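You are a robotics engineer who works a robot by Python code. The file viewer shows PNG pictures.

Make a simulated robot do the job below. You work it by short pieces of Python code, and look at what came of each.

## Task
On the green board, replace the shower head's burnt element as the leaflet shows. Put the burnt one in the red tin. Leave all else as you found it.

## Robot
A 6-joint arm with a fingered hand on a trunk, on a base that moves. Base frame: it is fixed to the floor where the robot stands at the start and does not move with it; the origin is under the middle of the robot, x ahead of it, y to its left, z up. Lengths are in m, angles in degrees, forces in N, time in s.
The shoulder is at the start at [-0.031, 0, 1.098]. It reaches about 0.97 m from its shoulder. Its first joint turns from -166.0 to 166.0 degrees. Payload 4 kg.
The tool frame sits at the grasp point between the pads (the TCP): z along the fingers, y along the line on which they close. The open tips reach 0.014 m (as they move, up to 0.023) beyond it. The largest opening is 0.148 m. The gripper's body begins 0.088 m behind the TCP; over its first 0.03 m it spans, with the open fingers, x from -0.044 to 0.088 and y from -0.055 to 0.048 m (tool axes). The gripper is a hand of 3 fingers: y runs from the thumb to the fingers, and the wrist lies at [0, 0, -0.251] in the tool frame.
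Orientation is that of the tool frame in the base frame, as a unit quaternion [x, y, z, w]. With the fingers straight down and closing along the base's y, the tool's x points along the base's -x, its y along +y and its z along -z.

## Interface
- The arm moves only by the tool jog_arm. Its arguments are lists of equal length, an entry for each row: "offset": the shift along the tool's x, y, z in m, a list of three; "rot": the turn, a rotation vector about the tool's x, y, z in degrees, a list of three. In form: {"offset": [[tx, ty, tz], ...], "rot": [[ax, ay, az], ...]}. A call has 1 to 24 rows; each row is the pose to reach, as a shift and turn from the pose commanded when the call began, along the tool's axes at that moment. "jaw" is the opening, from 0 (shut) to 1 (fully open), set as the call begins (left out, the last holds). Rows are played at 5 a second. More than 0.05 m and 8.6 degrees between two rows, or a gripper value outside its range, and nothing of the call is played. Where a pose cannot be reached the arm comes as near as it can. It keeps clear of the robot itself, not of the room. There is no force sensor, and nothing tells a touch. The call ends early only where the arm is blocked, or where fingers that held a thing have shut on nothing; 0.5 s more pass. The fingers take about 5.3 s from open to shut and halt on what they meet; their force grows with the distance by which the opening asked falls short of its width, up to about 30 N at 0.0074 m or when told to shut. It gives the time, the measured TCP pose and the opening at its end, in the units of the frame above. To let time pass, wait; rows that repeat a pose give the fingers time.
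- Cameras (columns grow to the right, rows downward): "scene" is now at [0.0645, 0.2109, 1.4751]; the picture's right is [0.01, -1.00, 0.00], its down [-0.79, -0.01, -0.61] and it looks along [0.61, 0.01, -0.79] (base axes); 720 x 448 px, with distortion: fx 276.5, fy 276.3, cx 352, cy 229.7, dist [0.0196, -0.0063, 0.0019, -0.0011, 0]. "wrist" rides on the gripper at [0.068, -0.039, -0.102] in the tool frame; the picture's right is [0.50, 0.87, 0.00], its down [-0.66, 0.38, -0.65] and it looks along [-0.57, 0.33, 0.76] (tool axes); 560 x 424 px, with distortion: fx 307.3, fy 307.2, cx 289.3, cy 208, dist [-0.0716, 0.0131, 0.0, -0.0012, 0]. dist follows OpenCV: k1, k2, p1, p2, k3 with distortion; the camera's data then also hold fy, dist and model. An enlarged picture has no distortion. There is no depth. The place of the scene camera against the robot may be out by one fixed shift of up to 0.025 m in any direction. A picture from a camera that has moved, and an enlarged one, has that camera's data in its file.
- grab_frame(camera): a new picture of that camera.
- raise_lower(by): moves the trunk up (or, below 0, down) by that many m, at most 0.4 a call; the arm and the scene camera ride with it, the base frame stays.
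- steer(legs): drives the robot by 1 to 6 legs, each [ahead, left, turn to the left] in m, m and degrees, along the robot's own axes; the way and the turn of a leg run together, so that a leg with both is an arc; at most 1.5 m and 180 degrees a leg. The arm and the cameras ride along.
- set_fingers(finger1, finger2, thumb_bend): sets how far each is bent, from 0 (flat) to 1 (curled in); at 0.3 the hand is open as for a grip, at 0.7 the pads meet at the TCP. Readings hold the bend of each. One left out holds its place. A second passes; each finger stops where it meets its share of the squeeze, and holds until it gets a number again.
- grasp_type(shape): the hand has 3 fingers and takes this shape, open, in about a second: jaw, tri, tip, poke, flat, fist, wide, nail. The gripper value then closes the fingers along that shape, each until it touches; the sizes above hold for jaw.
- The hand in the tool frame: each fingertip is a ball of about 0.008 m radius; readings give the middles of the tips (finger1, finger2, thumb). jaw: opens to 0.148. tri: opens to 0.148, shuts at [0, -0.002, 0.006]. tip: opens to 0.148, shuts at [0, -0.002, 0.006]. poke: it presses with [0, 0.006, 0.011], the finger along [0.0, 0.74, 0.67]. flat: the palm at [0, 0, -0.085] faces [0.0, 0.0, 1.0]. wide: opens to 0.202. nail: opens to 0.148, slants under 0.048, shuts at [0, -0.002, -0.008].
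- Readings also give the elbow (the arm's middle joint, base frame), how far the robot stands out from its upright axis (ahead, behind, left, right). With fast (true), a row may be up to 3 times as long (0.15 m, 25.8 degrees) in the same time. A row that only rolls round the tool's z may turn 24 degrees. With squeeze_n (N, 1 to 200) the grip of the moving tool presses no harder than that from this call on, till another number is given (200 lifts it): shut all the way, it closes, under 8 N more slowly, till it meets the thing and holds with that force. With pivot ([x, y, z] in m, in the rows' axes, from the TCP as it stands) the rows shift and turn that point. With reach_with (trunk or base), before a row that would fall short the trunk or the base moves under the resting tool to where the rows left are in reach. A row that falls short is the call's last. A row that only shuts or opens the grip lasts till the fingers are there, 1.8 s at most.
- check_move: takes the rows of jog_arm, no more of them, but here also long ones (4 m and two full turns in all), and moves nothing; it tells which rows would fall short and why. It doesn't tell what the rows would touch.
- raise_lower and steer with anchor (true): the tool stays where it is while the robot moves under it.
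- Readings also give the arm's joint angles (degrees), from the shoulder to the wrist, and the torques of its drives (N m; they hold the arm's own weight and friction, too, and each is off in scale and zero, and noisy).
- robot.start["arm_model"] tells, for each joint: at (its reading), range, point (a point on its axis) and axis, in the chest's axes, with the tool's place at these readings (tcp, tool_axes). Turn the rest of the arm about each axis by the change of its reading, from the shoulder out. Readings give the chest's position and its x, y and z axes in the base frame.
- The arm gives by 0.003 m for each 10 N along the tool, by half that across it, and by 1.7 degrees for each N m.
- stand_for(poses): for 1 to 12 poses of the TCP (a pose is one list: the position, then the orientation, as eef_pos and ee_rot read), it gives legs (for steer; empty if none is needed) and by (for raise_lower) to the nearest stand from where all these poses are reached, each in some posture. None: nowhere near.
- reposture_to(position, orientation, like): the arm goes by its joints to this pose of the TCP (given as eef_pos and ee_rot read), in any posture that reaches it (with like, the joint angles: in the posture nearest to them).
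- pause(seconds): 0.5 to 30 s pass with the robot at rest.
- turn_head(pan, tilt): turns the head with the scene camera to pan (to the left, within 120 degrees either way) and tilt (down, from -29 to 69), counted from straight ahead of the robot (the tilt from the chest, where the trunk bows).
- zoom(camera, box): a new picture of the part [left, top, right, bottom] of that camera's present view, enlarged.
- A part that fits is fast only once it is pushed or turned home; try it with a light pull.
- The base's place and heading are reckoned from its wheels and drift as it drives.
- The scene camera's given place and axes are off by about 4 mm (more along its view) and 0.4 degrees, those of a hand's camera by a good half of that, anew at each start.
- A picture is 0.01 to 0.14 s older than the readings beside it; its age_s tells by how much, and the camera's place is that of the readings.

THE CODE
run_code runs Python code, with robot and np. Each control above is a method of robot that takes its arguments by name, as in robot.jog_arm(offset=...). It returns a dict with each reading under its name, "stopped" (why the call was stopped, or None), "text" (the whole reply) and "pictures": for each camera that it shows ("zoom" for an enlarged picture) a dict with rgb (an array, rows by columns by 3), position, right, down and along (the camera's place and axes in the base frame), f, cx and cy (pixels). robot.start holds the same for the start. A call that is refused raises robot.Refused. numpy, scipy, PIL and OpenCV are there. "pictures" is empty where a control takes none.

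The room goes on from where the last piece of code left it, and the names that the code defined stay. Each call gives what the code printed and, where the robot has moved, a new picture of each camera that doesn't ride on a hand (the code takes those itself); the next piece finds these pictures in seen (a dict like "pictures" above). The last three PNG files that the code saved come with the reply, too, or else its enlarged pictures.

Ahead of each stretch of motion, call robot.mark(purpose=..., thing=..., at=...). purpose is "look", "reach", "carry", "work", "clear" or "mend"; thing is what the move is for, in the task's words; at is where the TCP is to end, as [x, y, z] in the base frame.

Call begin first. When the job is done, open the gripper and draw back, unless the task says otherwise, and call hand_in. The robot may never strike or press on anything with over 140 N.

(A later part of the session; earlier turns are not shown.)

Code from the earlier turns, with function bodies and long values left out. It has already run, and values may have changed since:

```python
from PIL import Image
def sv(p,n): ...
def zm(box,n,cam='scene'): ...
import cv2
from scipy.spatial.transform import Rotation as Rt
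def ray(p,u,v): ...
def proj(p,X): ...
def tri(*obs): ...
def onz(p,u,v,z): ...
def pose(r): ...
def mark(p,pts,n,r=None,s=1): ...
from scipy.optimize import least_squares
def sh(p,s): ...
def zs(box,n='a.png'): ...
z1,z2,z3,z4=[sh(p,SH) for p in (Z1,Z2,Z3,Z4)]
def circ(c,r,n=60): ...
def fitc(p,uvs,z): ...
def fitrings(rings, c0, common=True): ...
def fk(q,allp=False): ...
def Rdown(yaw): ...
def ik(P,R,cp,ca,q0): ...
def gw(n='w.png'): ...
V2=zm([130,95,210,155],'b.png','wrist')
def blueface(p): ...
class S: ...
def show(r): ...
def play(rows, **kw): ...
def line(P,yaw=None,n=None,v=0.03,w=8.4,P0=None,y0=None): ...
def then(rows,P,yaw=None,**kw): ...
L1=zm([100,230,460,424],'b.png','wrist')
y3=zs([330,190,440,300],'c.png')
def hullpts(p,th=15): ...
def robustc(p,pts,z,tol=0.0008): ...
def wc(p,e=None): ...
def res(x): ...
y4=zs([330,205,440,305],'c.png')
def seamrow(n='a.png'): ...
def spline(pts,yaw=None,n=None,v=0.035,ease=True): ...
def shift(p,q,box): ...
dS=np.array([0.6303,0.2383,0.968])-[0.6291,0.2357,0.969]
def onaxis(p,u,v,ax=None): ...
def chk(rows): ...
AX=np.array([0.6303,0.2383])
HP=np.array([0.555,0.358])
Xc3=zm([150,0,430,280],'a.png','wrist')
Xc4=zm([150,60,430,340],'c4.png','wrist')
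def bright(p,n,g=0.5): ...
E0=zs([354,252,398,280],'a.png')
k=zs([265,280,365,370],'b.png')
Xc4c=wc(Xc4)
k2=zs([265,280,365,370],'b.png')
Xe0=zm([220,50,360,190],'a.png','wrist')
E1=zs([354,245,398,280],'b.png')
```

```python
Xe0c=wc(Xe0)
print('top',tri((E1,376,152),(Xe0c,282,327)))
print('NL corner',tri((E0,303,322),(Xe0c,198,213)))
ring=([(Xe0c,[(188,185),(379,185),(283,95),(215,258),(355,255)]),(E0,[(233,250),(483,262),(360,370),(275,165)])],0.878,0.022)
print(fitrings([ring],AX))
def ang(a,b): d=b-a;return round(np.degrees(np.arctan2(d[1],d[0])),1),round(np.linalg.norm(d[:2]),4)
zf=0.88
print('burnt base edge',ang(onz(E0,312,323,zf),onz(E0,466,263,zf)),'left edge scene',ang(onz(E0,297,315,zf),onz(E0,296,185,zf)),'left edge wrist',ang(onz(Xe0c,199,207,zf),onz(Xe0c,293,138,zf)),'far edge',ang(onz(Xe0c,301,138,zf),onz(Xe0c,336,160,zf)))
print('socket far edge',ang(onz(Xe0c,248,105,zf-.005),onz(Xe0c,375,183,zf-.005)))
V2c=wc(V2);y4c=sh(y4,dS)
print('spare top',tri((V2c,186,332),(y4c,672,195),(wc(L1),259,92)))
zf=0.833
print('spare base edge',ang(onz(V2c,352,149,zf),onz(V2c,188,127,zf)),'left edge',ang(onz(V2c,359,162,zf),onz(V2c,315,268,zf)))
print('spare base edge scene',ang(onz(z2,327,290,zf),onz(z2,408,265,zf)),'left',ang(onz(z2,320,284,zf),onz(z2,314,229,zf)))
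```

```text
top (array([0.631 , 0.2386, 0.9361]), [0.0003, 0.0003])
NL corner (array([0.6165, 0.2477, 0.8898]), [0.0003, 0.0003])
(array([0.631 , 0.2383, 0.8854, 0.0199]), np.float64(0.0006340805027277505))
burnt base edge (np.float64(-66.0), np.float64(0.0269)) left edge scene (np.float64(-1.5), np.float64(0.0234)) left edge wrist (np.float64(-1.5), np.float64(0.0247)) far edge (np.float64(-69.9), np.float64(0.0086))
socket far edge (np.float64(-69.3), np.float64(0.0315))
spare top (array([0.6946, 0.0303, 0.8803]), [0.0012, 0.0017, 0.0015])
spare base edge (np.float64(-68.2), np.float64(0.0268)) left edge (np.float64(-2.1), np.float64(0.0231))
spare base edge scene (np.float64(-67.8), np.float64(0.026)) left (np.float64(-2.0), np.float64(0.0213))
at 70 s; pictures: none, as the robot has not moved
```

```python
ZE=0.9285
robot.mark(purpose='reach',thing='burnt element',at=[*AX,ZE])
r=play(line([*AX,ZE],n=4),jaw=0.25)
BX=[215,70,365,240]
Xe1=zm(BX,'a.png','wrist');bright(Xe1,'a.png')
r=play(line(S.P,n=1)*3,jaw=0.0)
Xe2=zm(BX,'b.png','wrist');bright(Xe2,'b.png');E2=zs([354,245,398,280],'c.png');bright(E2,'c.png')
```

```text
t 71.4 P [0.6319 0.2383 0.9289] dP mm [1.6 0.  0.4] yaw -158.0 err [0.34 0.07 0.01] open 0.0362 stopped None
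  q [-20.0, 20.5, 0.0, 108.6, -4.2, 42.6, 91.0] tq [-0.85, -13.51, 0.22, -6.28, -0.07, -0.14, 0.0] tips [[0.023, 0.0138, 0.0058], [-0.0222, 0.0129, 0.0058], [-0.0001, -0.0259, 0.0058]]
t 73.7 P [0.6318 0.2383 0.9284] dP mm [ 1.5  0.  -0.1] yaw -158.0 err [0.34 0.07 0.01] open 0.0136 stopped None
  q [-20.0, 20.5, 0.0, 108.6, -4.3, 42.5, 91.0] tq [-1.66, -14.68, 0.66, -6.29, -0.06, 0.61, -0.01] tips [[0.0111, 0.0068, 0.0057], [-0.012, 0.0068, 0.0052], [-0.0002, -0.0132, 0.0048]]
at 74 s; pictures: scene, a.png, b.png, c.png
```

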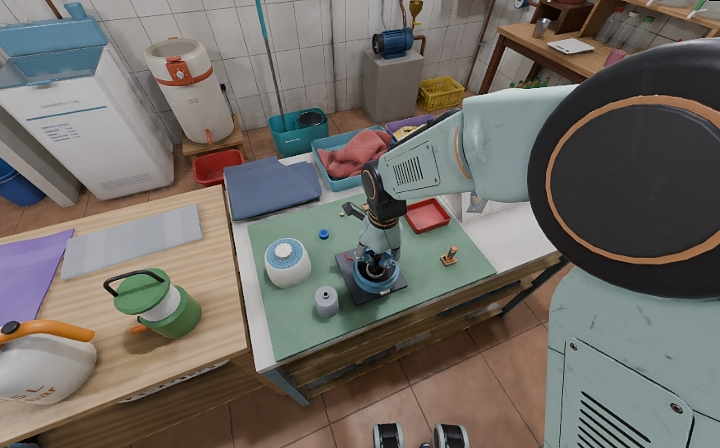

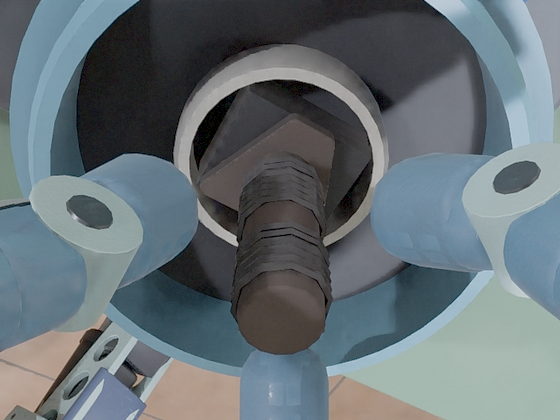

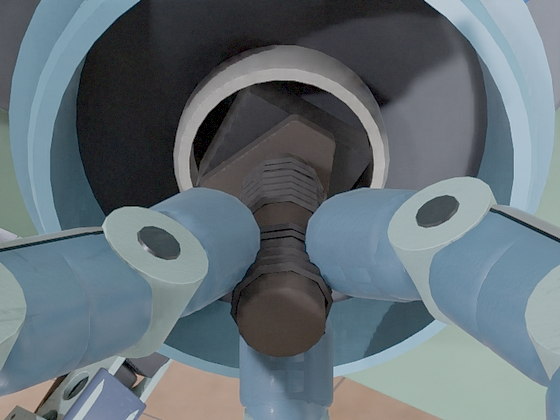

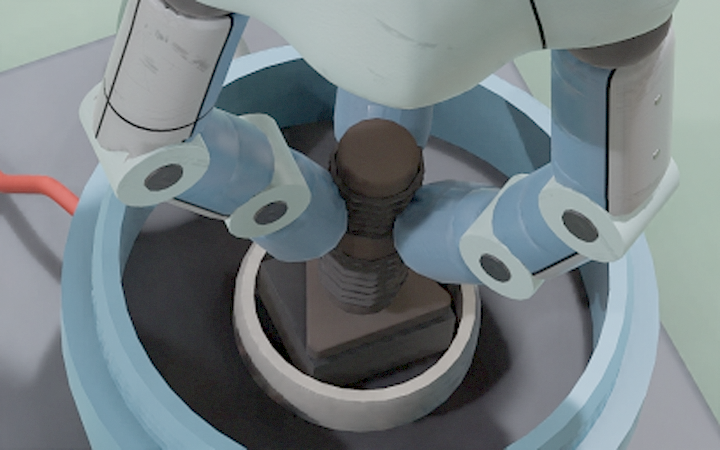

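```python
robot.mark(purpose='work',thing='burnt element',at=[*AX,ZE+0.022])
r=play(then(line([*AX,ZE+0.012],n=4),[*AX,ZE+0.022],n=2))
Xe3=zm(BX,'b.png','wrist');bright(Xe3,'b.png');E3=zs([354,245,398,280],'c.png');bright(E3,'c.png')
```

```text
t 75.3 P [0.6299 0.2377 0.9509] dP mm [-0.4 -0.6  0.4] yaw -158.0 err [0.34 0.07 0.01] open 0.0137 stopped None
  q [-20.2, 18.3, 0.0, 107.9, -4.1, 45.5, 90.9] tq [-0.83, -13.38, 0.64, -6.84, -0.08, 0.02, 0.01] tips [[0.0113, 0.006, 0.0047], [-0.012, 0.0068, 0.0052], [-0.0002, -0.0132, 0.0048]]
at 75 s; pictures: scene, b.png, c.png
```

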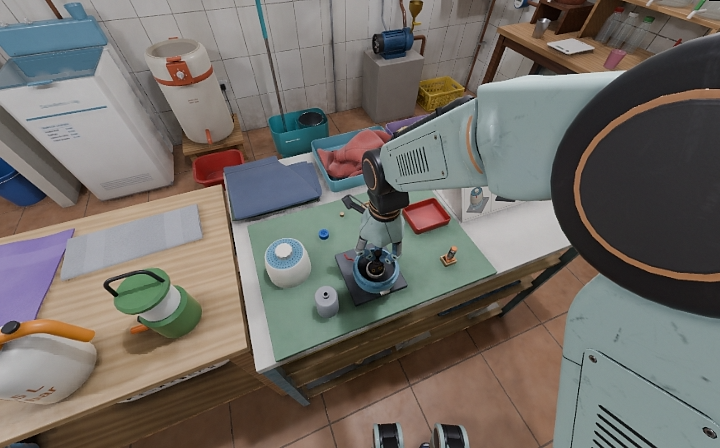

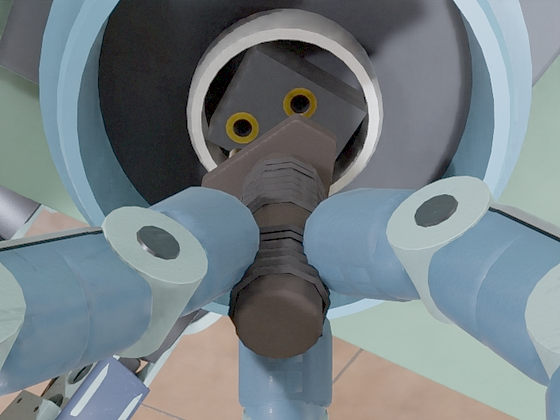

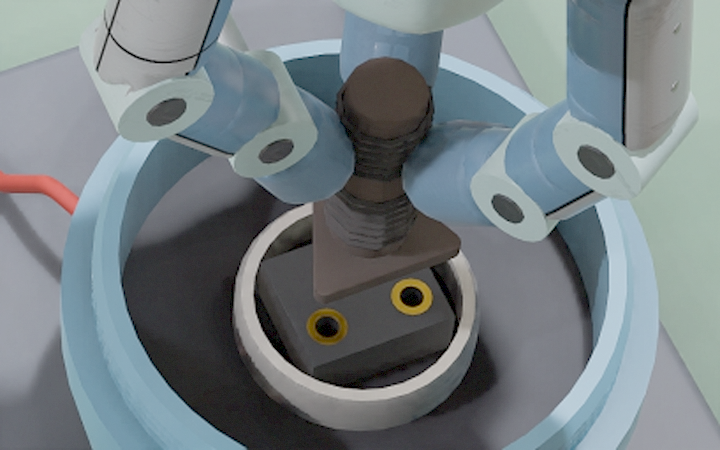

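```python
y3c=sh(y3,dS)
cs=np.array([onz(y3c,*uv,0.842) for uv in [(567,29),(632,115),(492,170)]]);TP=(cs[0]+cs[2])[:2]/2;print(cs,TP)
robot.mark(purpose='carry',thing='burnt element',at=[*TP,0.868])
r=play(spline([[*AX,0.975],[0.70,0.185,0.985],[0.81,0.104,0.955],[*TP,0.915],[*TP,0.88]]))
w=gw('a.png');k=zs([398,190,458,238],'b.png');E4=zs([354,245,398,280],'c.png');bright(E4,'c.png')
```

```text
[[0.9162 0.0328 0.842 ]
 [0.829  0.0002 0.842 ]
 [0.7771 0.1096 0.842 ]] [0.8466 0.0712]
t 78.0 P [0.8467 0.0697 0.8805] dP mm [ 0.1 -1.5  0.5] yaw -158.0 err [0.2  0.16 0.01] open 0.0136 stopped None
  q [1.0, 50.2, 0.0, 58.6, 0.4, 62.3, 66.9] tq [-0.31, -19.91, 0.76, -7.96, -0.01, -0.15, -0.03] tips [[0.0113, 0.006, 0.0047], [-0.012, 0.0068, 0.0052], [-0.0002, -0.0132, 0.0048]]
at 78 s; pictures: scene, a.png, b.png, c.png
```

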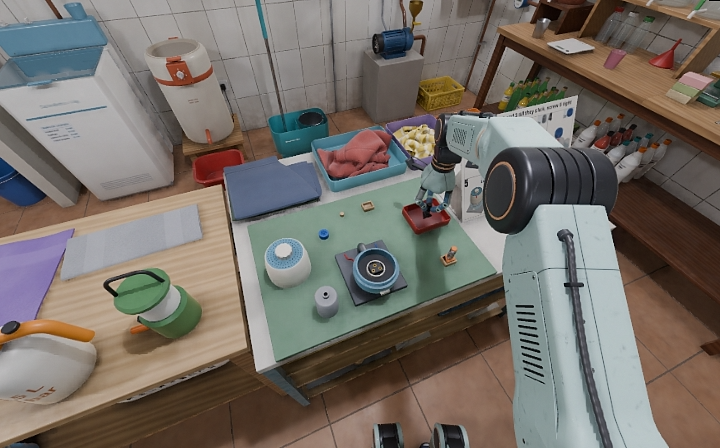

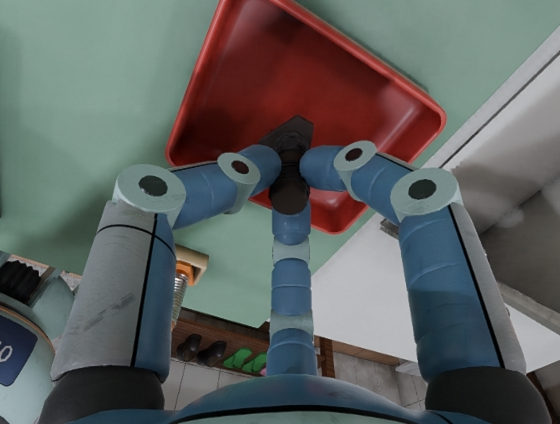

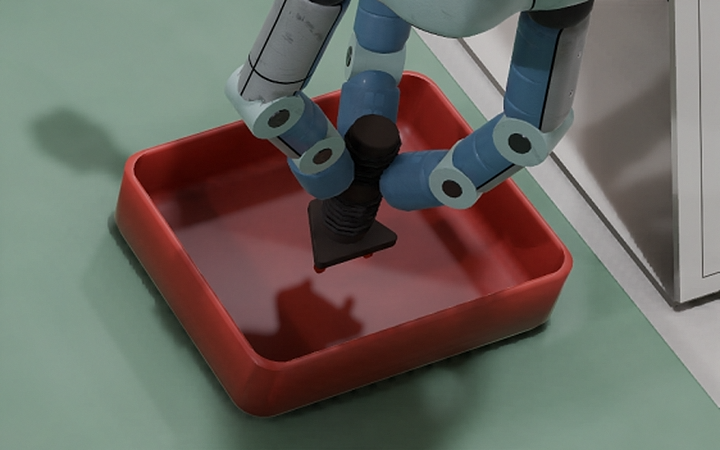

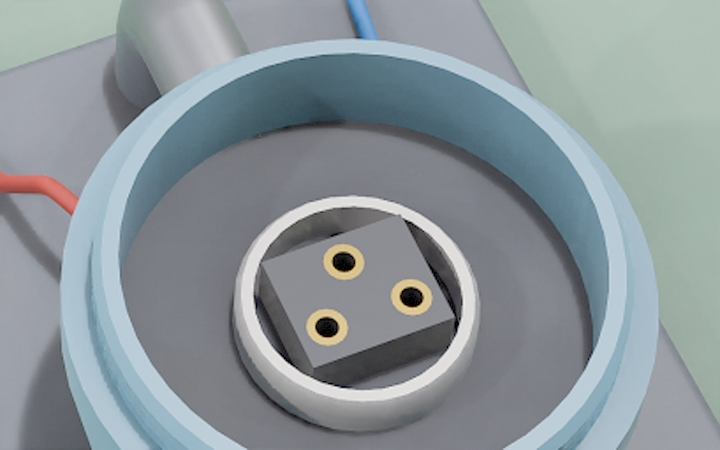

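```python
r=play(line([*TP,0.8675],n=3))
k2=zs([398,190,458,238],'b.png');N0=zs([432,238,470,270],'c.png')
```

```text
t 78.9 P [0.8454 0.0704 0.8695] dP mm [-1.2 -0.8  2. ] yaw -158.0 err [ 0.16 -0.2   0.01] open 0.0136 stopped None
  q [1.0, 51.0, 0.0, 59.0, 0.4, 61.1, 66.9] tq [-0.04, -18.31, 0.69, -7.32, -0.03, 0.13, 0.01] tips [[0.0113, 0.006, 0.0047], [-0.012, 0.0068, 0.0052], [-0.0002, -0.0132, 0.0048]]
at 79 s; pictures: scene, b.png, c.png
```

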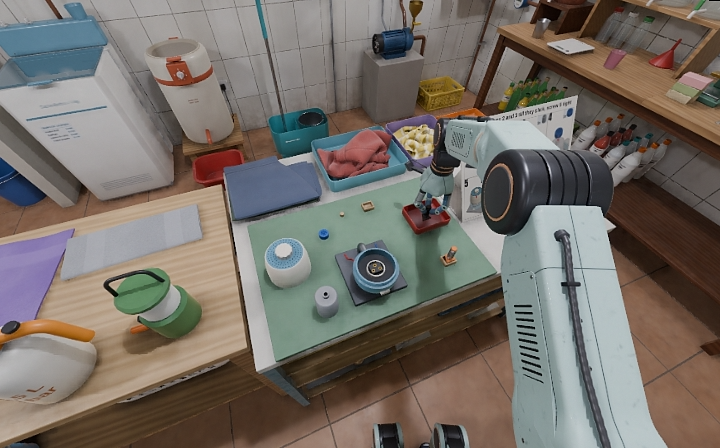

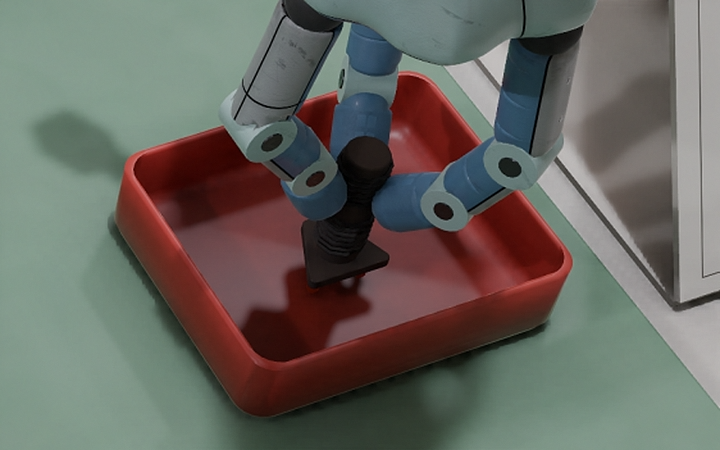

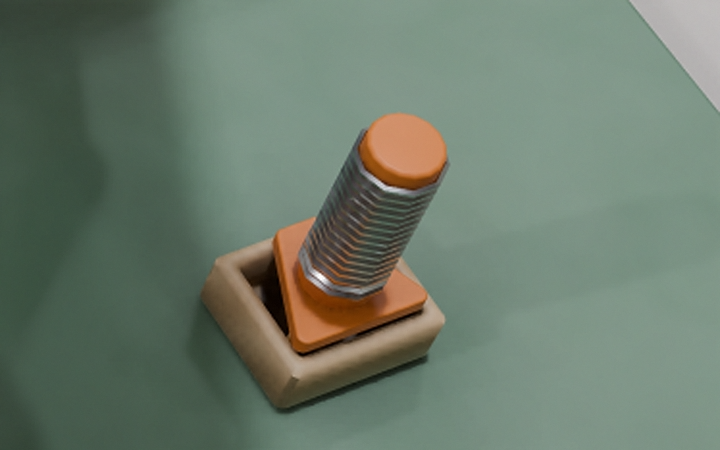

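```python
robot.mark(purpose='clear',thing='burnt element',at=[*TP,0.905])
r=play(line([*TP,0.8688],n=1)*3,jaw=0.27)
NP=np.array([0.6945,0.0305]);print(onz(N0,405,146,0.879))
robot.mark(purpose='reach',thing='new element',at=[*NP,0.871])
r=play(spline([[*TP,0.905],[0.80,0.06,0.93],[0.72,0.037,0.925],[*NP,0.903]],v=0.03))
Xn0=zm([220,50,360,190],'a.png','wrist');N1=zs([425,230,480,272],'b.png');zs([398,190,458,238],'c.png')
```

```text
t 79.9 P [0.8462 0.0706 0.8692] dP mm [-0.4 -0.6  0.4] yaw -158.0 err [ 0.25 -0.07  0.01] open 0.0411 stopped None
  q [0.9, 51.1, 0.0, 58.8, 0.4, 61.2, 67.0] tq [-0.12, -19.95, 0.12, -8.27, -0.01, 0.0, -0.02] tips [[0.0242, 0.0142, 0.0063], [-0.024, 0.0144, 0.0066], [0.0002, -0.0288, 0.006]]
[0.695  0.0317 0.879 ]
t 81.8 P [0.6952 0.0299 0.9032] dP mm [ 0.7 -0.6  0.2] yaw -158.0 err [ 0.16 -0.2   0.01] open 0.0404 stopped None
  q [5.9, 27.0, 0.0, 100.9, 1.6, 43.2, 61.1] tq [0.13, -15.17, 0.67, -6.47, -0.13, -0.07, -0.01] tips [[0.0242, 0.0142, 0.0063], [-0.024, 0.0144, 0.0066], [-0.0005, -0.0279, 0.0058]]
at 82 s; pictures: scene, a.png, b.png, c.png
```

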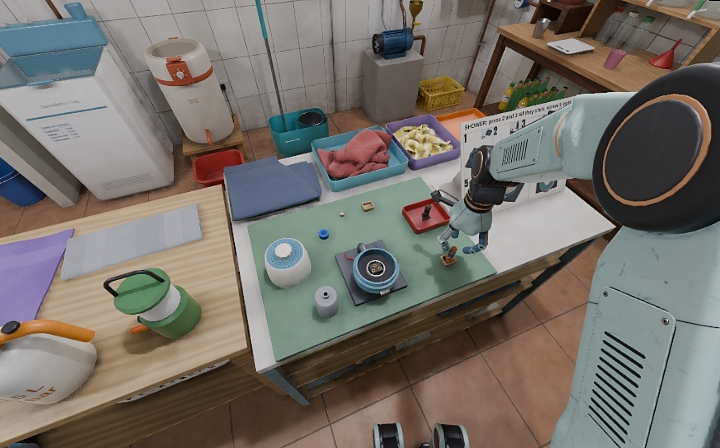

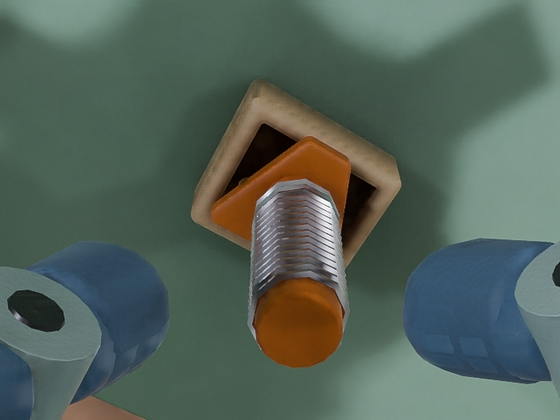

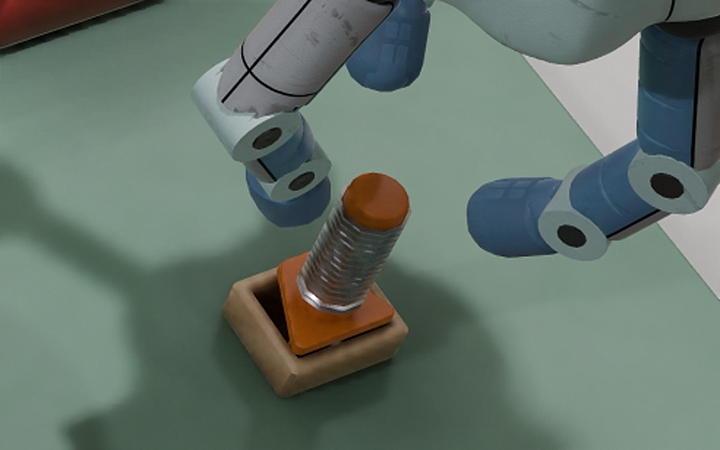

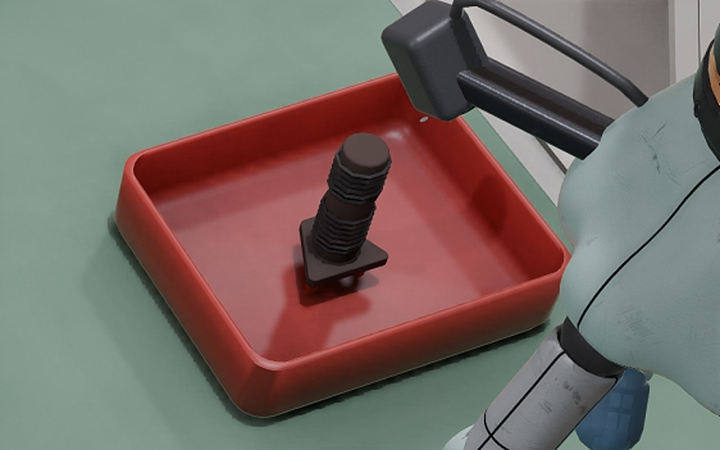

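```python
def crop(p,box,s=4,g=0.6):
    l,t,r_,b=box;im=(255*(p['rgb'][t:b,l:r_]/255.)**g).astype('uint8');return cv2.resize(im,None,fx=s,fy=s,interpolation=cv2.INTER_CUBIC)
Image.fromarray(np.hstack([crop(Xe0,(180,120,360,380),3,0.5),crop(Xn0,(180,120,360,380),3)])).save('a.png')
Xn0c=wc(Xn0)
print('top',tri((N1,376,199),(Xn0c,297,331)),'NL',tri((N1,294,347),(Xn0c,212,214)))
for z in (0.874,0.877,0.88): print(z,onz(Xn0c,297,331,z),onz(Xn0c,212,214,z-0.0463))
print(onz(Xe0c,282,327,0.9361),onz(Xe0c,198,213,0.8898))
```

```text
top (array([0.696 , 0.0297, 0.878 ]), [0.0021, 0.0021]) NL (array([0.6821, 0.0391, 0.8306]), [0.0025, 0.0025])
0.874 [0.6944 0.0253 0.874 ] [0.6807 0.0356 0.8277]
0.877 [0.6955 0.0268 0.877 ] [0.6817 0.0365 0.8307]
0.88 [0.6966 0.0283 0.88  ] [0.6827 0.0374 0.8337]
[0.631  0.2389 0.9361] [0.6165 0.248  0.8898]
at 82 s; pictures: a.png
```

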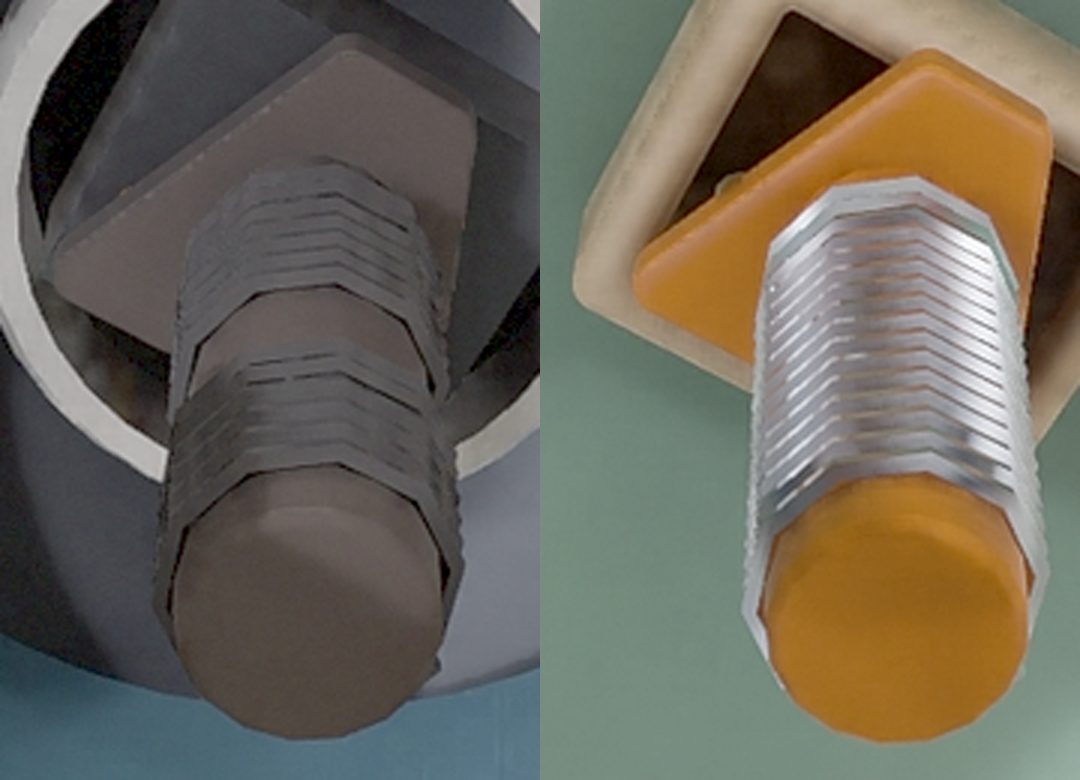

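```python
NP=np.array([0.694,0.0266]);ZN=0.8685
robot.mark(purpose='reach',thing='new element',at=[*NP,ZN])
r=play(line([*NP,ZN],n=4),jaw=0.25)
Xn1=zm(BX,'b.png','wrist')
Image.fromarray(np.hstack([crop(Xe1,(180,100,380,380),3,0.5),crop(Xn1,(180,100,380,380),3)])).save('a.png')
```

```text
t 83.0 P [0.6937 0.0266 0.8688] dP mm [-0.3  0.   0.3] yaw -158.0 err [ 0.25 -0.07  0.01] open 0.036 stopped None
  q [6.2, 30.7, 0.0, 101.4, 1.8, 39.2, 60.5] tq [0.38, -15.33, 0.64, -6.24, -0.08, -0.11, -0.03] tips [[0.0238, 0.0124, 0.0062], [-0.0226, 0.0131, 0.0062], [0.0005, -0.0264, 0.0061]]
at 83 s; pictures: scene, b.png, a.png
```

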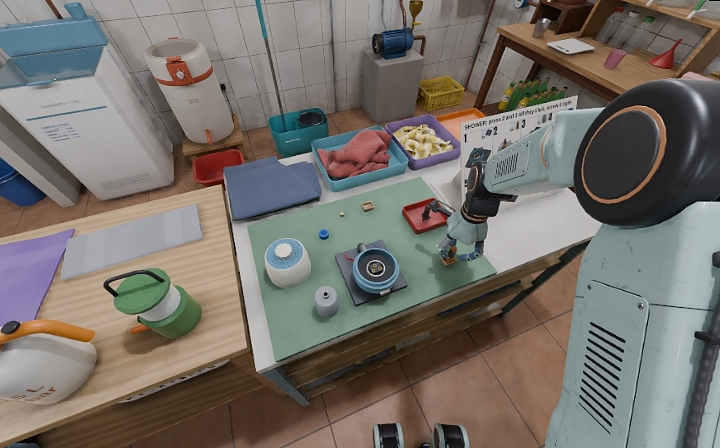

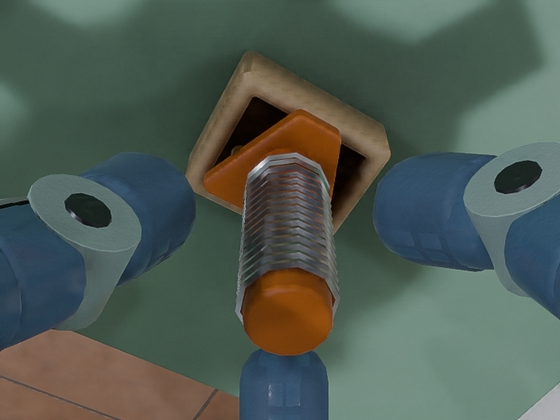

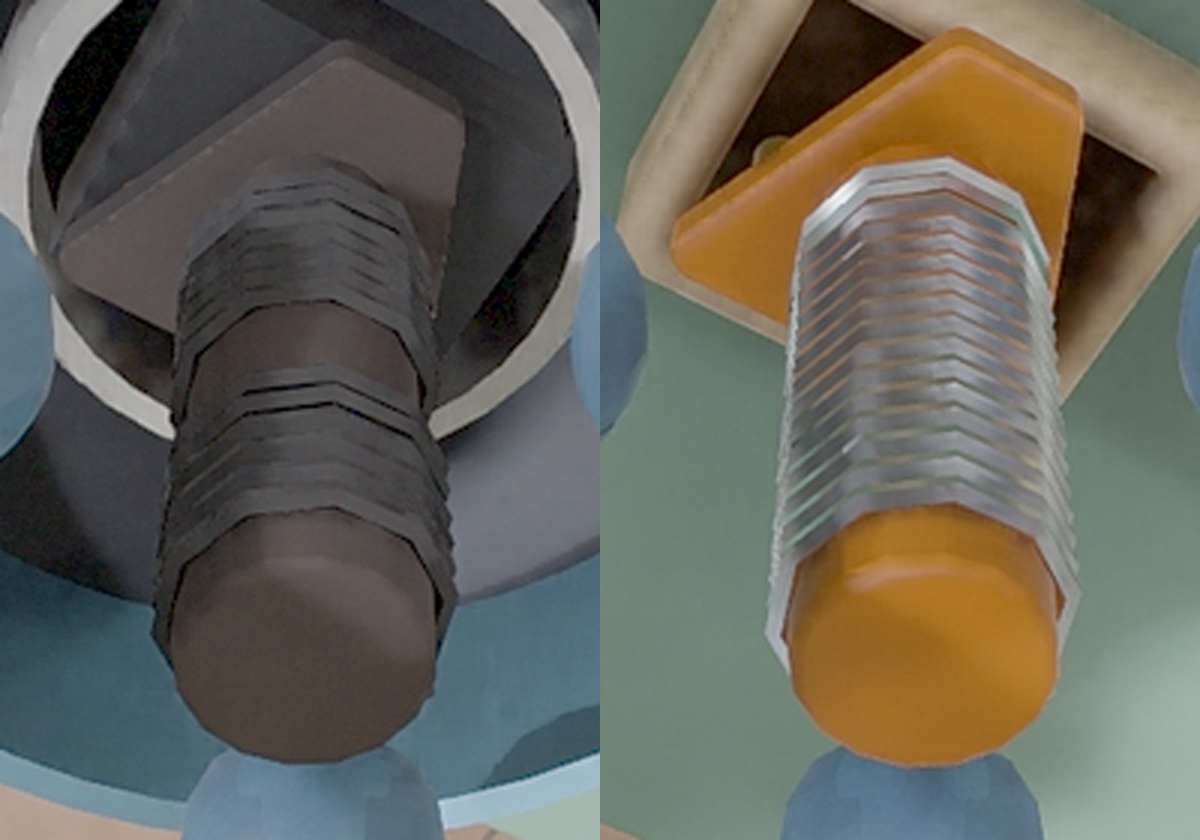

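```python
NP=NP+[0.0005,-0.0003]
r=play(line([*NP,ZN],n=1)*7,jaw=0.0)
Xn2=zm(BX,'b.png','wrist');N2=zs([425,230,480,272],'c.png')
```

```text
t 85.6 P [0.6937 0.0266 0.8691] dP mm [-0.8  0.3  0.6] yaw -158.0 err [ 0.25 -0.07  0.01] open 0.0113 stopped None
  q [6.2, 30.6, 0.0, 101.4, 1.8, 39.1, 60.5] tq [0.24, -14.85, 0.17, -6.27, -0.08, -0.04, 0.01] tips [[0.0134, 0.0081, 0.0063], [-0.0095, 0.0054, 0.0055], [-0.0001, -0.0132, 0.0057]]
at 86 s; pictures: scene, b.png, c.png
```

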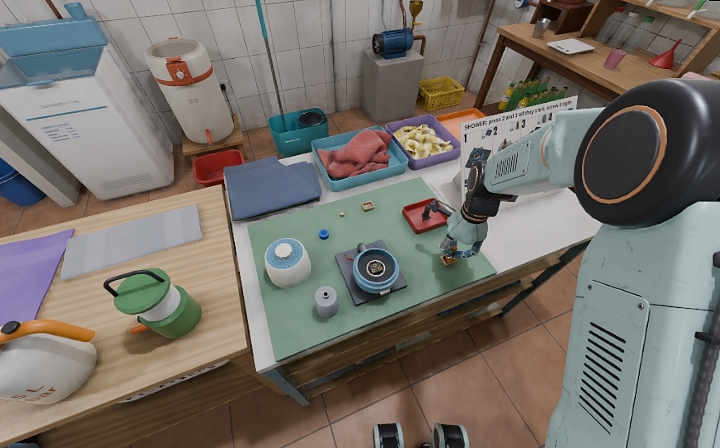

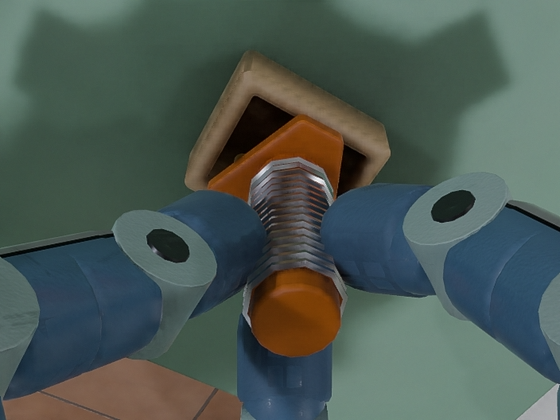

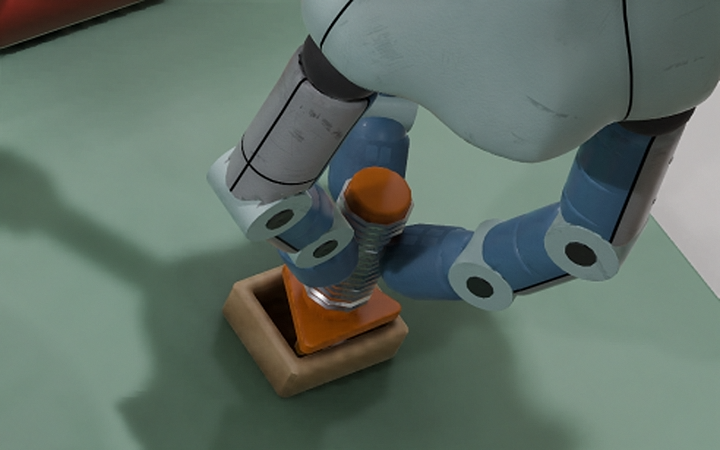

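```python
robot.mark(purpose='carry',thing='new element',at=[*AX,ZE+0.022])
EX=AX+[-0.0014,0.0011]
r=play(spline([[*NP,0.90],[0.68,0.075,0.965],[0.648,0.18,0.988],[*EX,0.972],[*EX,ZE+0.022]],v=0.028))
Xn3=zm(BX,'b.png','wrist');N3=zs([354,245,398,280],'c.png')
Image.fromarray(np.hstack([crop(Xe3,(180,70,380,380),3,0.5),crop(Xn3,(180,70,380,380),3)])).save('a.png')
Image.fromarray(np.hstack([crop(E3,(280,45,480,365),3,0.5),crop(N3,(280,45,480,365),3)])).save('b.png')
```

```text
t 88.5 P [0.6281 0.2392 0.9514] dP mm [-0.8 -0.2  0.9] yaw -158.0 err [0.09 0.13 0.01] open 0.0117 stopped None
  q [-20.5, 18.0, 0.0, 108.2, -4.1, 45.5, 91.2] tq [0.03, -13.38, 0.75, -6.75, 0.0, -0.15, -0.08] tips [[0.0139, 0.0078, 0.006], [-0.0095, 0.0054, 0.0055], [-0.0001, -0.0132, 0.0057]]
at 88 s; pictures: scene, c.png, a.png, b.png
```

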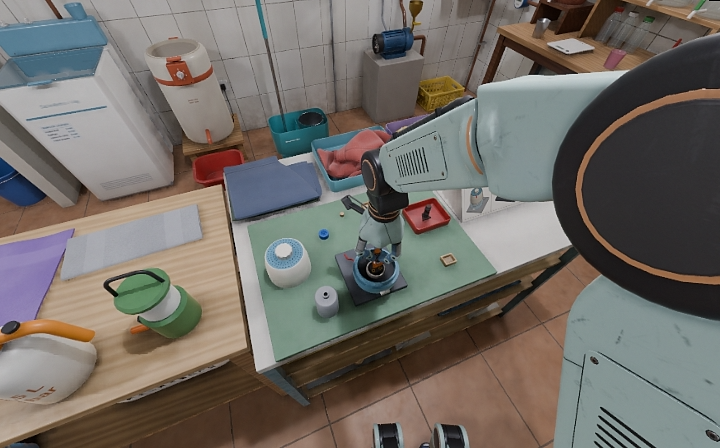

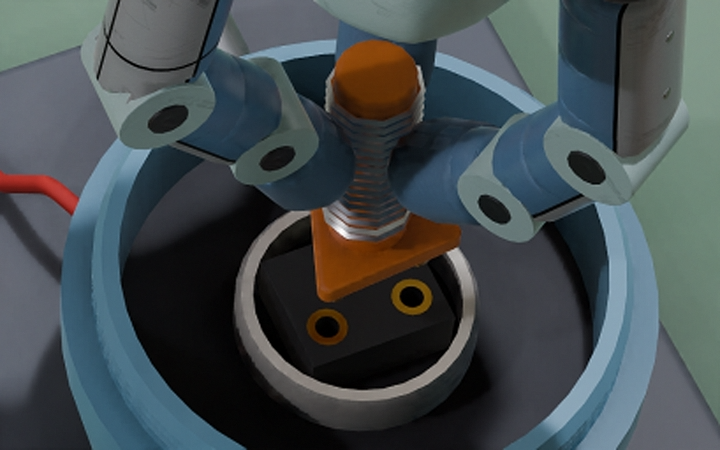

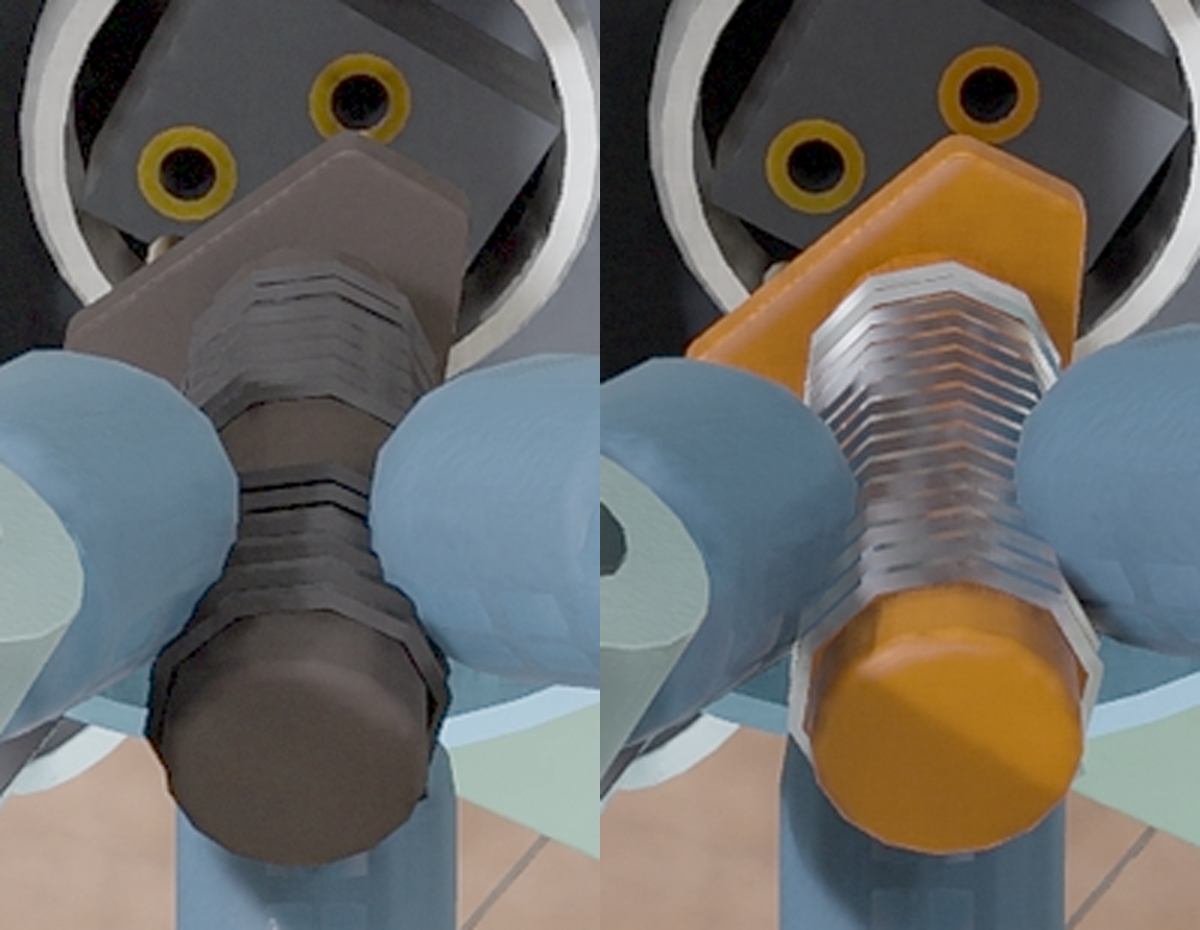

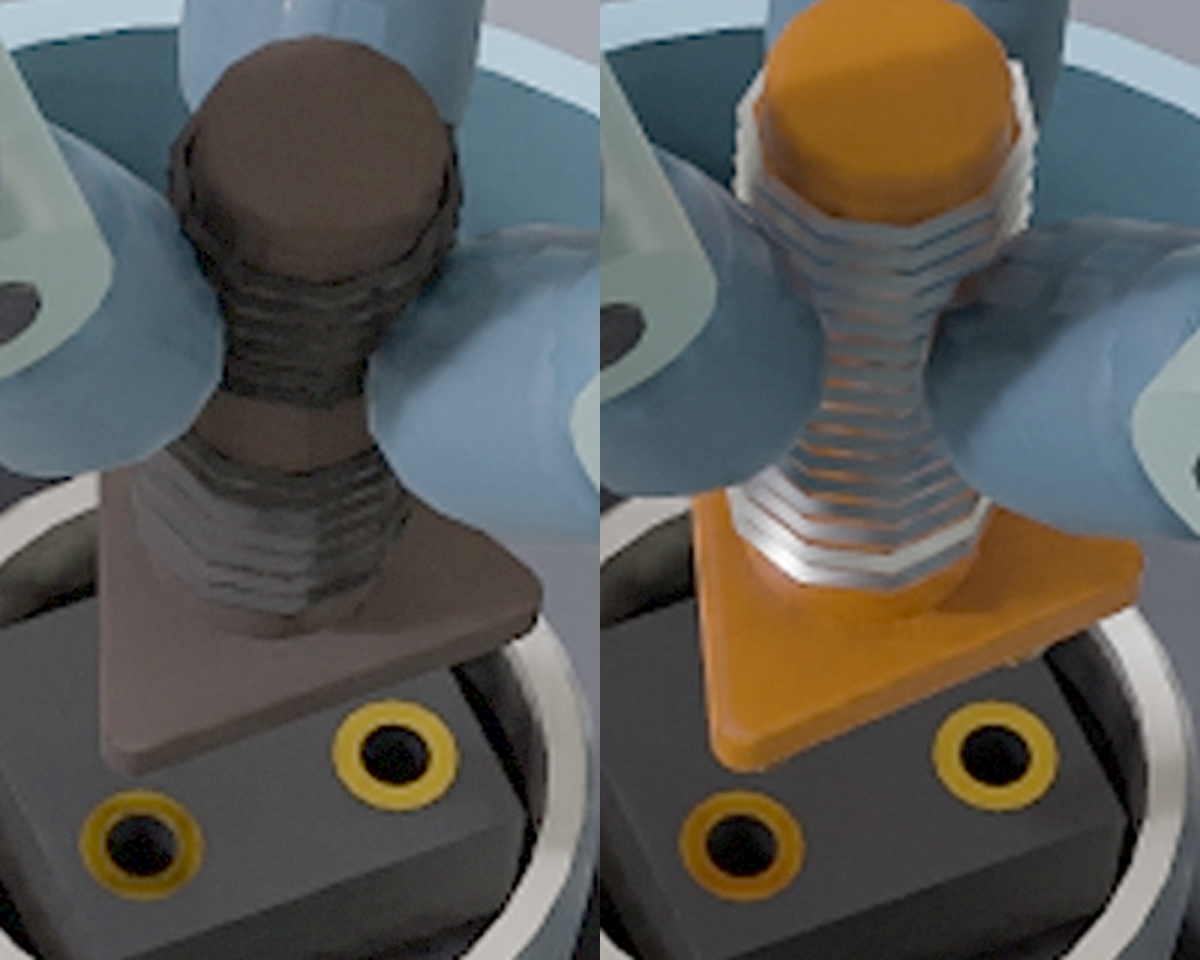

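```python
def uw(u,v): return (180+(u+.5)/3-.5,70+(v+.5)/3-.5)
def us(u,v): return (280+(u+.5)/3-.5,45+(v+.5)/3-.5)
ZS=0.8858
holes=np.array([onz(E4,*uv,ZS) for uv in [(343.5,261.5),(326.7,326.5),(411.5,296.5)]]);print(holes,holes.mean(0),ang(holes[1],holes[2]))
def regw(p,huv,Pc,Rc):
    # wrist camera from the commanded pose, then shifted in xy so that the holes match
    q=dict(p);q['position']=Pc+Rc.apply(CT);q['right'],q['down'],q['along']=Rc.apply(CA);q=wc(q)
    d=np.mean([holes[i]-onz(q,*uv,ZS) for i,uv in huv],0);return sh(q,d),d
Pm,Rm=pose(S.last);CT=Rm.inv().apply(Xn3['position']-Pm);CA=Rm.inv().apply([Xn3['right'],Xn3['down'],Xn3['along']]);print(CT,CA)
cw0,d0=regw(Xe3,[(0,uw(359,101)),(1,uw(187,173))],np.r_[AX,ZE+.022],Rdown(-158))
cw1,d1=regw(Xn3,[(0,uw(389,94)),(1,uw(215,166))],S.P,S.R);print(d0,d1)
zt=0.8898+.022;zb_=zt-.003;zc=0.9361+.022-.001
C0=np.r_[onz(E0,381,81,0.9361)[:2],zt];print(C0)
lines=[(cw0,cw1,uw,zb_,[(80,309),(335,137)],[(95,347),(345,140)]),(cw0,cw1,uw,zb_,[(370,137),(458,190)],[(380,138),(475,187)]),(cw0,cw1,uw,zt,[(469,215),(450,360)],[(486,215),(473,360)]),
(E3,N3,us,zt,[(99,480),(101,750)],[(93,500),(112,745)]),(E3,N3,us,zb_,[(140,776),(535,622)],[(150,772),(535,597)])]
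pts=[(cw0,cw1,uw,zc,(297,866),(347.5,852)),(E3,N3,us,zc,(319,36),(289,-15))]
N3s=dict(N3);
for k_ in ('position','right','down','along'): N3s[k_]=E3[k_]
def res(x):
    T=lambda X:Rt.from_rotvec(x[3:]).apply(X-C0)+C0+x[:3];r=[]
    for c0,c1,u,z,a,b in lines:
        c1=N3s if c1 is N3 else c1
        A,B=proj(c1,[T(onz(c0,*u(*p),z)) for p in a]);n=np.array([B[1]-A[1],A[0]-B[0]]);n/=np.linalg.norm(n)
        r+=[(np.array(u(*p))-A)@n for p in b]
    for c0,c1,u,z,a,b in pts:
        c1=N3s if c1 is N3 else c1
        r+=list(proj(c1,T(onz(c0,*u(*a),z)))[0]-u(*b))
    return r
o=least_squares(res,np.zeros(6),x_scale=[1e-3]*3+[.02]*3);print(o.x[:3]*1e3,np.degrees(o.x[3:]),o.fun.round(1));DX=o.x
```

```text
[[0.638  0.2406 0.8858]
 [0.6239 0.2444 0.8858]
 [0.6306 0.228  0.8858]] [0.6308 0.2377 0.8858] (np.float64(-67.9), np.float64(0.0176))
[ 0.0677 -0.0399 -0.1017] [[ 0.5002  0.8659 -0.0007]
 [-0.6571  0.3791 -0.6516]
 [-0.564   0.3264  0.7586]]
[ 0.0005 -0.0006  0.    ] [-0.0003 -0.0008  0.    ]
[0.6312 0.2381 0.9118]
[-0.6226  0.3361  2.285 ] [-1.788   3.3927  3.0615] [-2.3  0.8  0.2  0.8 -0.  -0.9 -0.3 -0.1 -0.4  0.   2.4  1.4 -2.3  1.8]
at 88 s; pictures: none, as the robot has not moved
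```

```python
Rc=Rt.from_rotvec(DX[3:]).inv();Cn=C0+DX[:3]
Pn=Rc.apply(S.P-Cn)+C0+[0,0,-0.007];Rn=Rc*S.R
print(Pn)
robot.mark(purpose='carry',thing='new element',at=list(map(float,Pn)))
Rh=Rt.from_rotvec(-DX[3:]/2)*S.R
r=play([((S.P+Pn)/2,-159.5,Rh),(Pn,-161,Rn)])
Xn4=zm(BX,'b.png','wrist');N4=zs([354,245,398,280],'c.png')
Image.fromarray(np.hstack([crop(Xe1,(180,70,380,380),3,0.5),crop(Xn4,(180,70,380,380),3)])).save('a.png')
Image.fromarray(np.hstack([crop(E1,(280,45,480,365),3,0.5),crop(N4,(280,45,480,365),3)])).save('b.png')
```

```text
[0.6274 0.2381 0.9411]
t 89.4 P [0.6257 0.2379 0.9425] dP mm [-1.7 -0.2  1.4] yaw -161 err [ 1.79 -3.77 -0.23] open 0.0117 stopped None
  q [-20.1, 16.7, 0.0, 112.6, -4.2, 38.4, 94.2] tq [-0.97, -12.73, 0.31, -6.61, -0.09, -0.23, -0.04] tips [[0.0139, 0.0078, 0.006], [-0.0095, 0.0054, 0.0055], [-0.0001, -0.0132, 0.0057]]
at 89 s; pictures: scene, c.png, a.png, b.png
```

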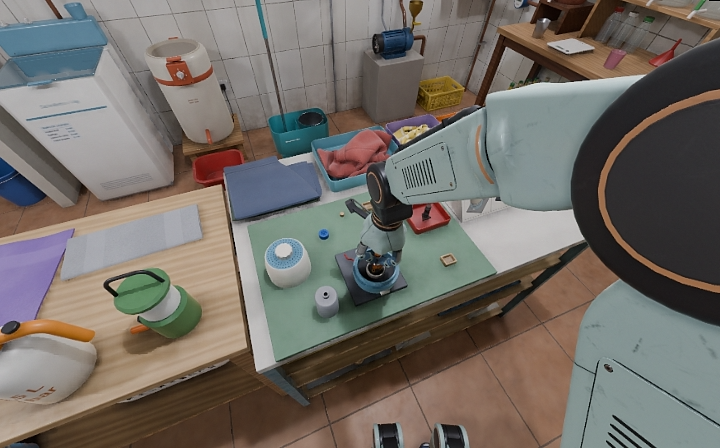

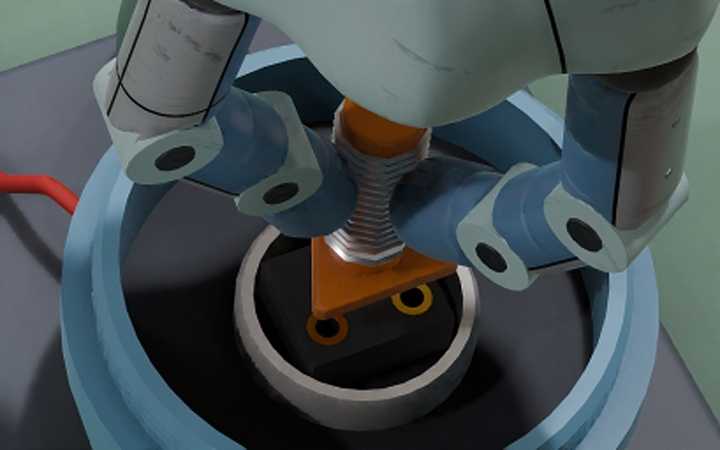

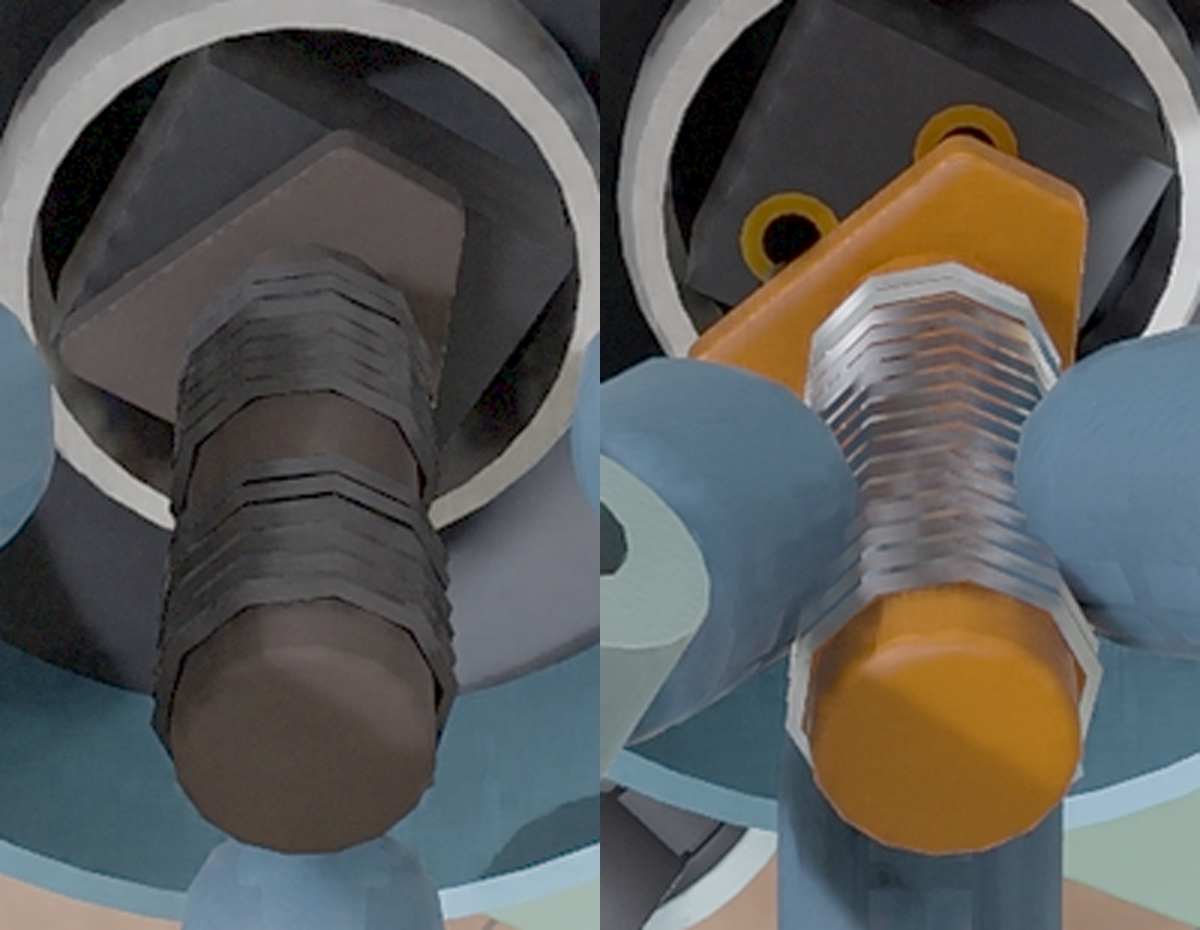

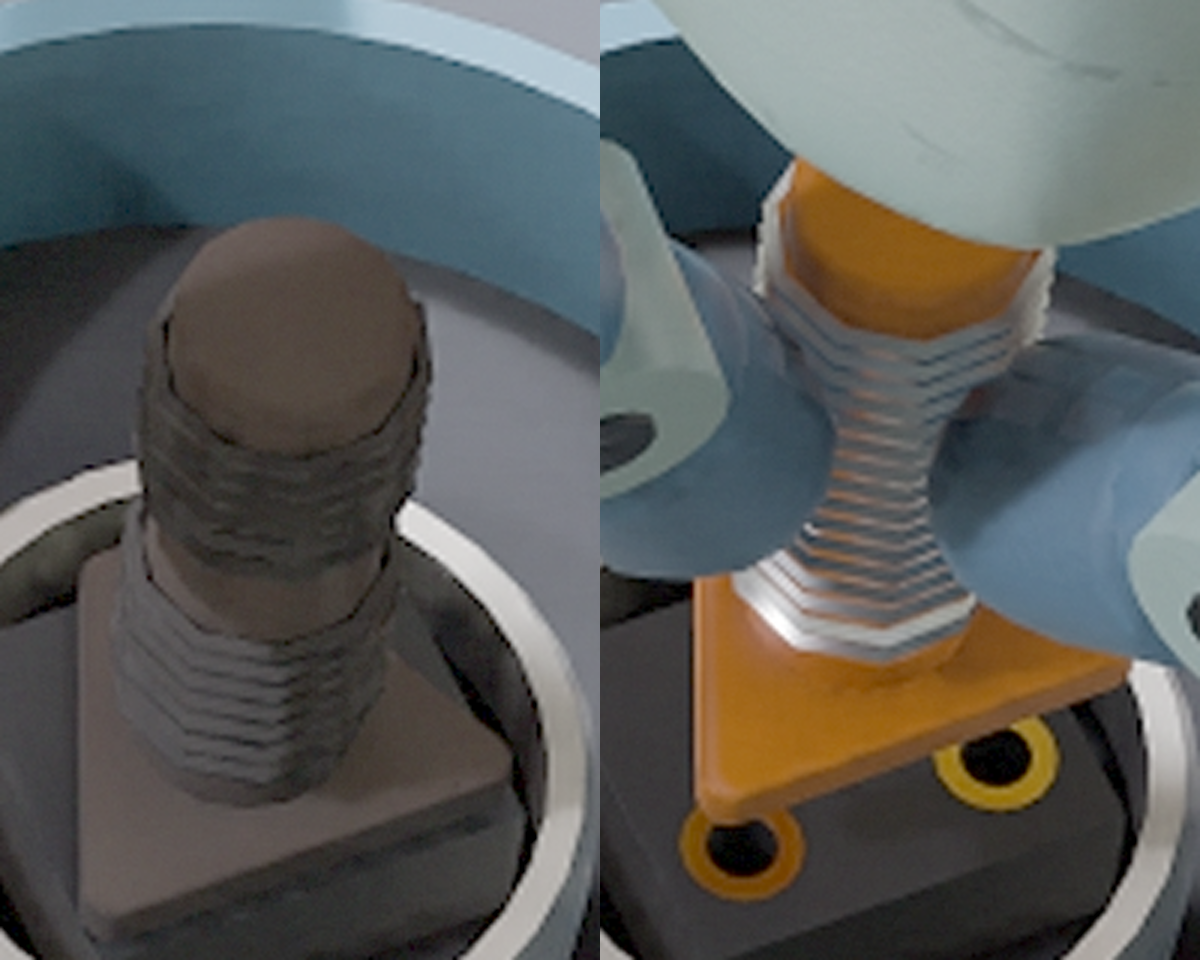

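```python
def dz(d,n,**kw):
    P0=S.P.copy();d=np.array([0,0,d]) if np.isscalar(d) else np.array(d)
    return play([(P0+d*k/n,S.yaw,S.R) for k in range(1,n+1)],**kw)
PE=S.P+[0,0,-0.015]
robot.mark(purpose='work',thing='new element',at=list(map(float,PE)))
r=dz(-0.008,3)
Xn5=zm(BX,'b.png','wrist');N5=zs([354,245,398,280],'c.png')
Image.fromarray(np.hstack([crop(Xn5,(180,70,380,390),3),crop(N5,(280,45,480,365),3)])).save('a.png')
```

```text
t 90.5 P [0.6284 0.238  0.9347] dP mm [ 1.  -0.1  1.6] yaw -161 err [ 1.79 -3.77 -0.11] open 0.0117 stopped None
  q [-20.1, 17.6, 0.0, 112.7, -4.3, 37.4, 94.2] tq [-0.67, -13.06, 0.54, -6.61, -0.09, -0.26, -0.03] tips [[0.0139, 0.0078, 0.006], [-0.0095, 0.0054, 0.0055], [-0.0001, -0.0132, 0.0057]]
at 90 s; pictures: scene, b.png, c.png, a.png
```

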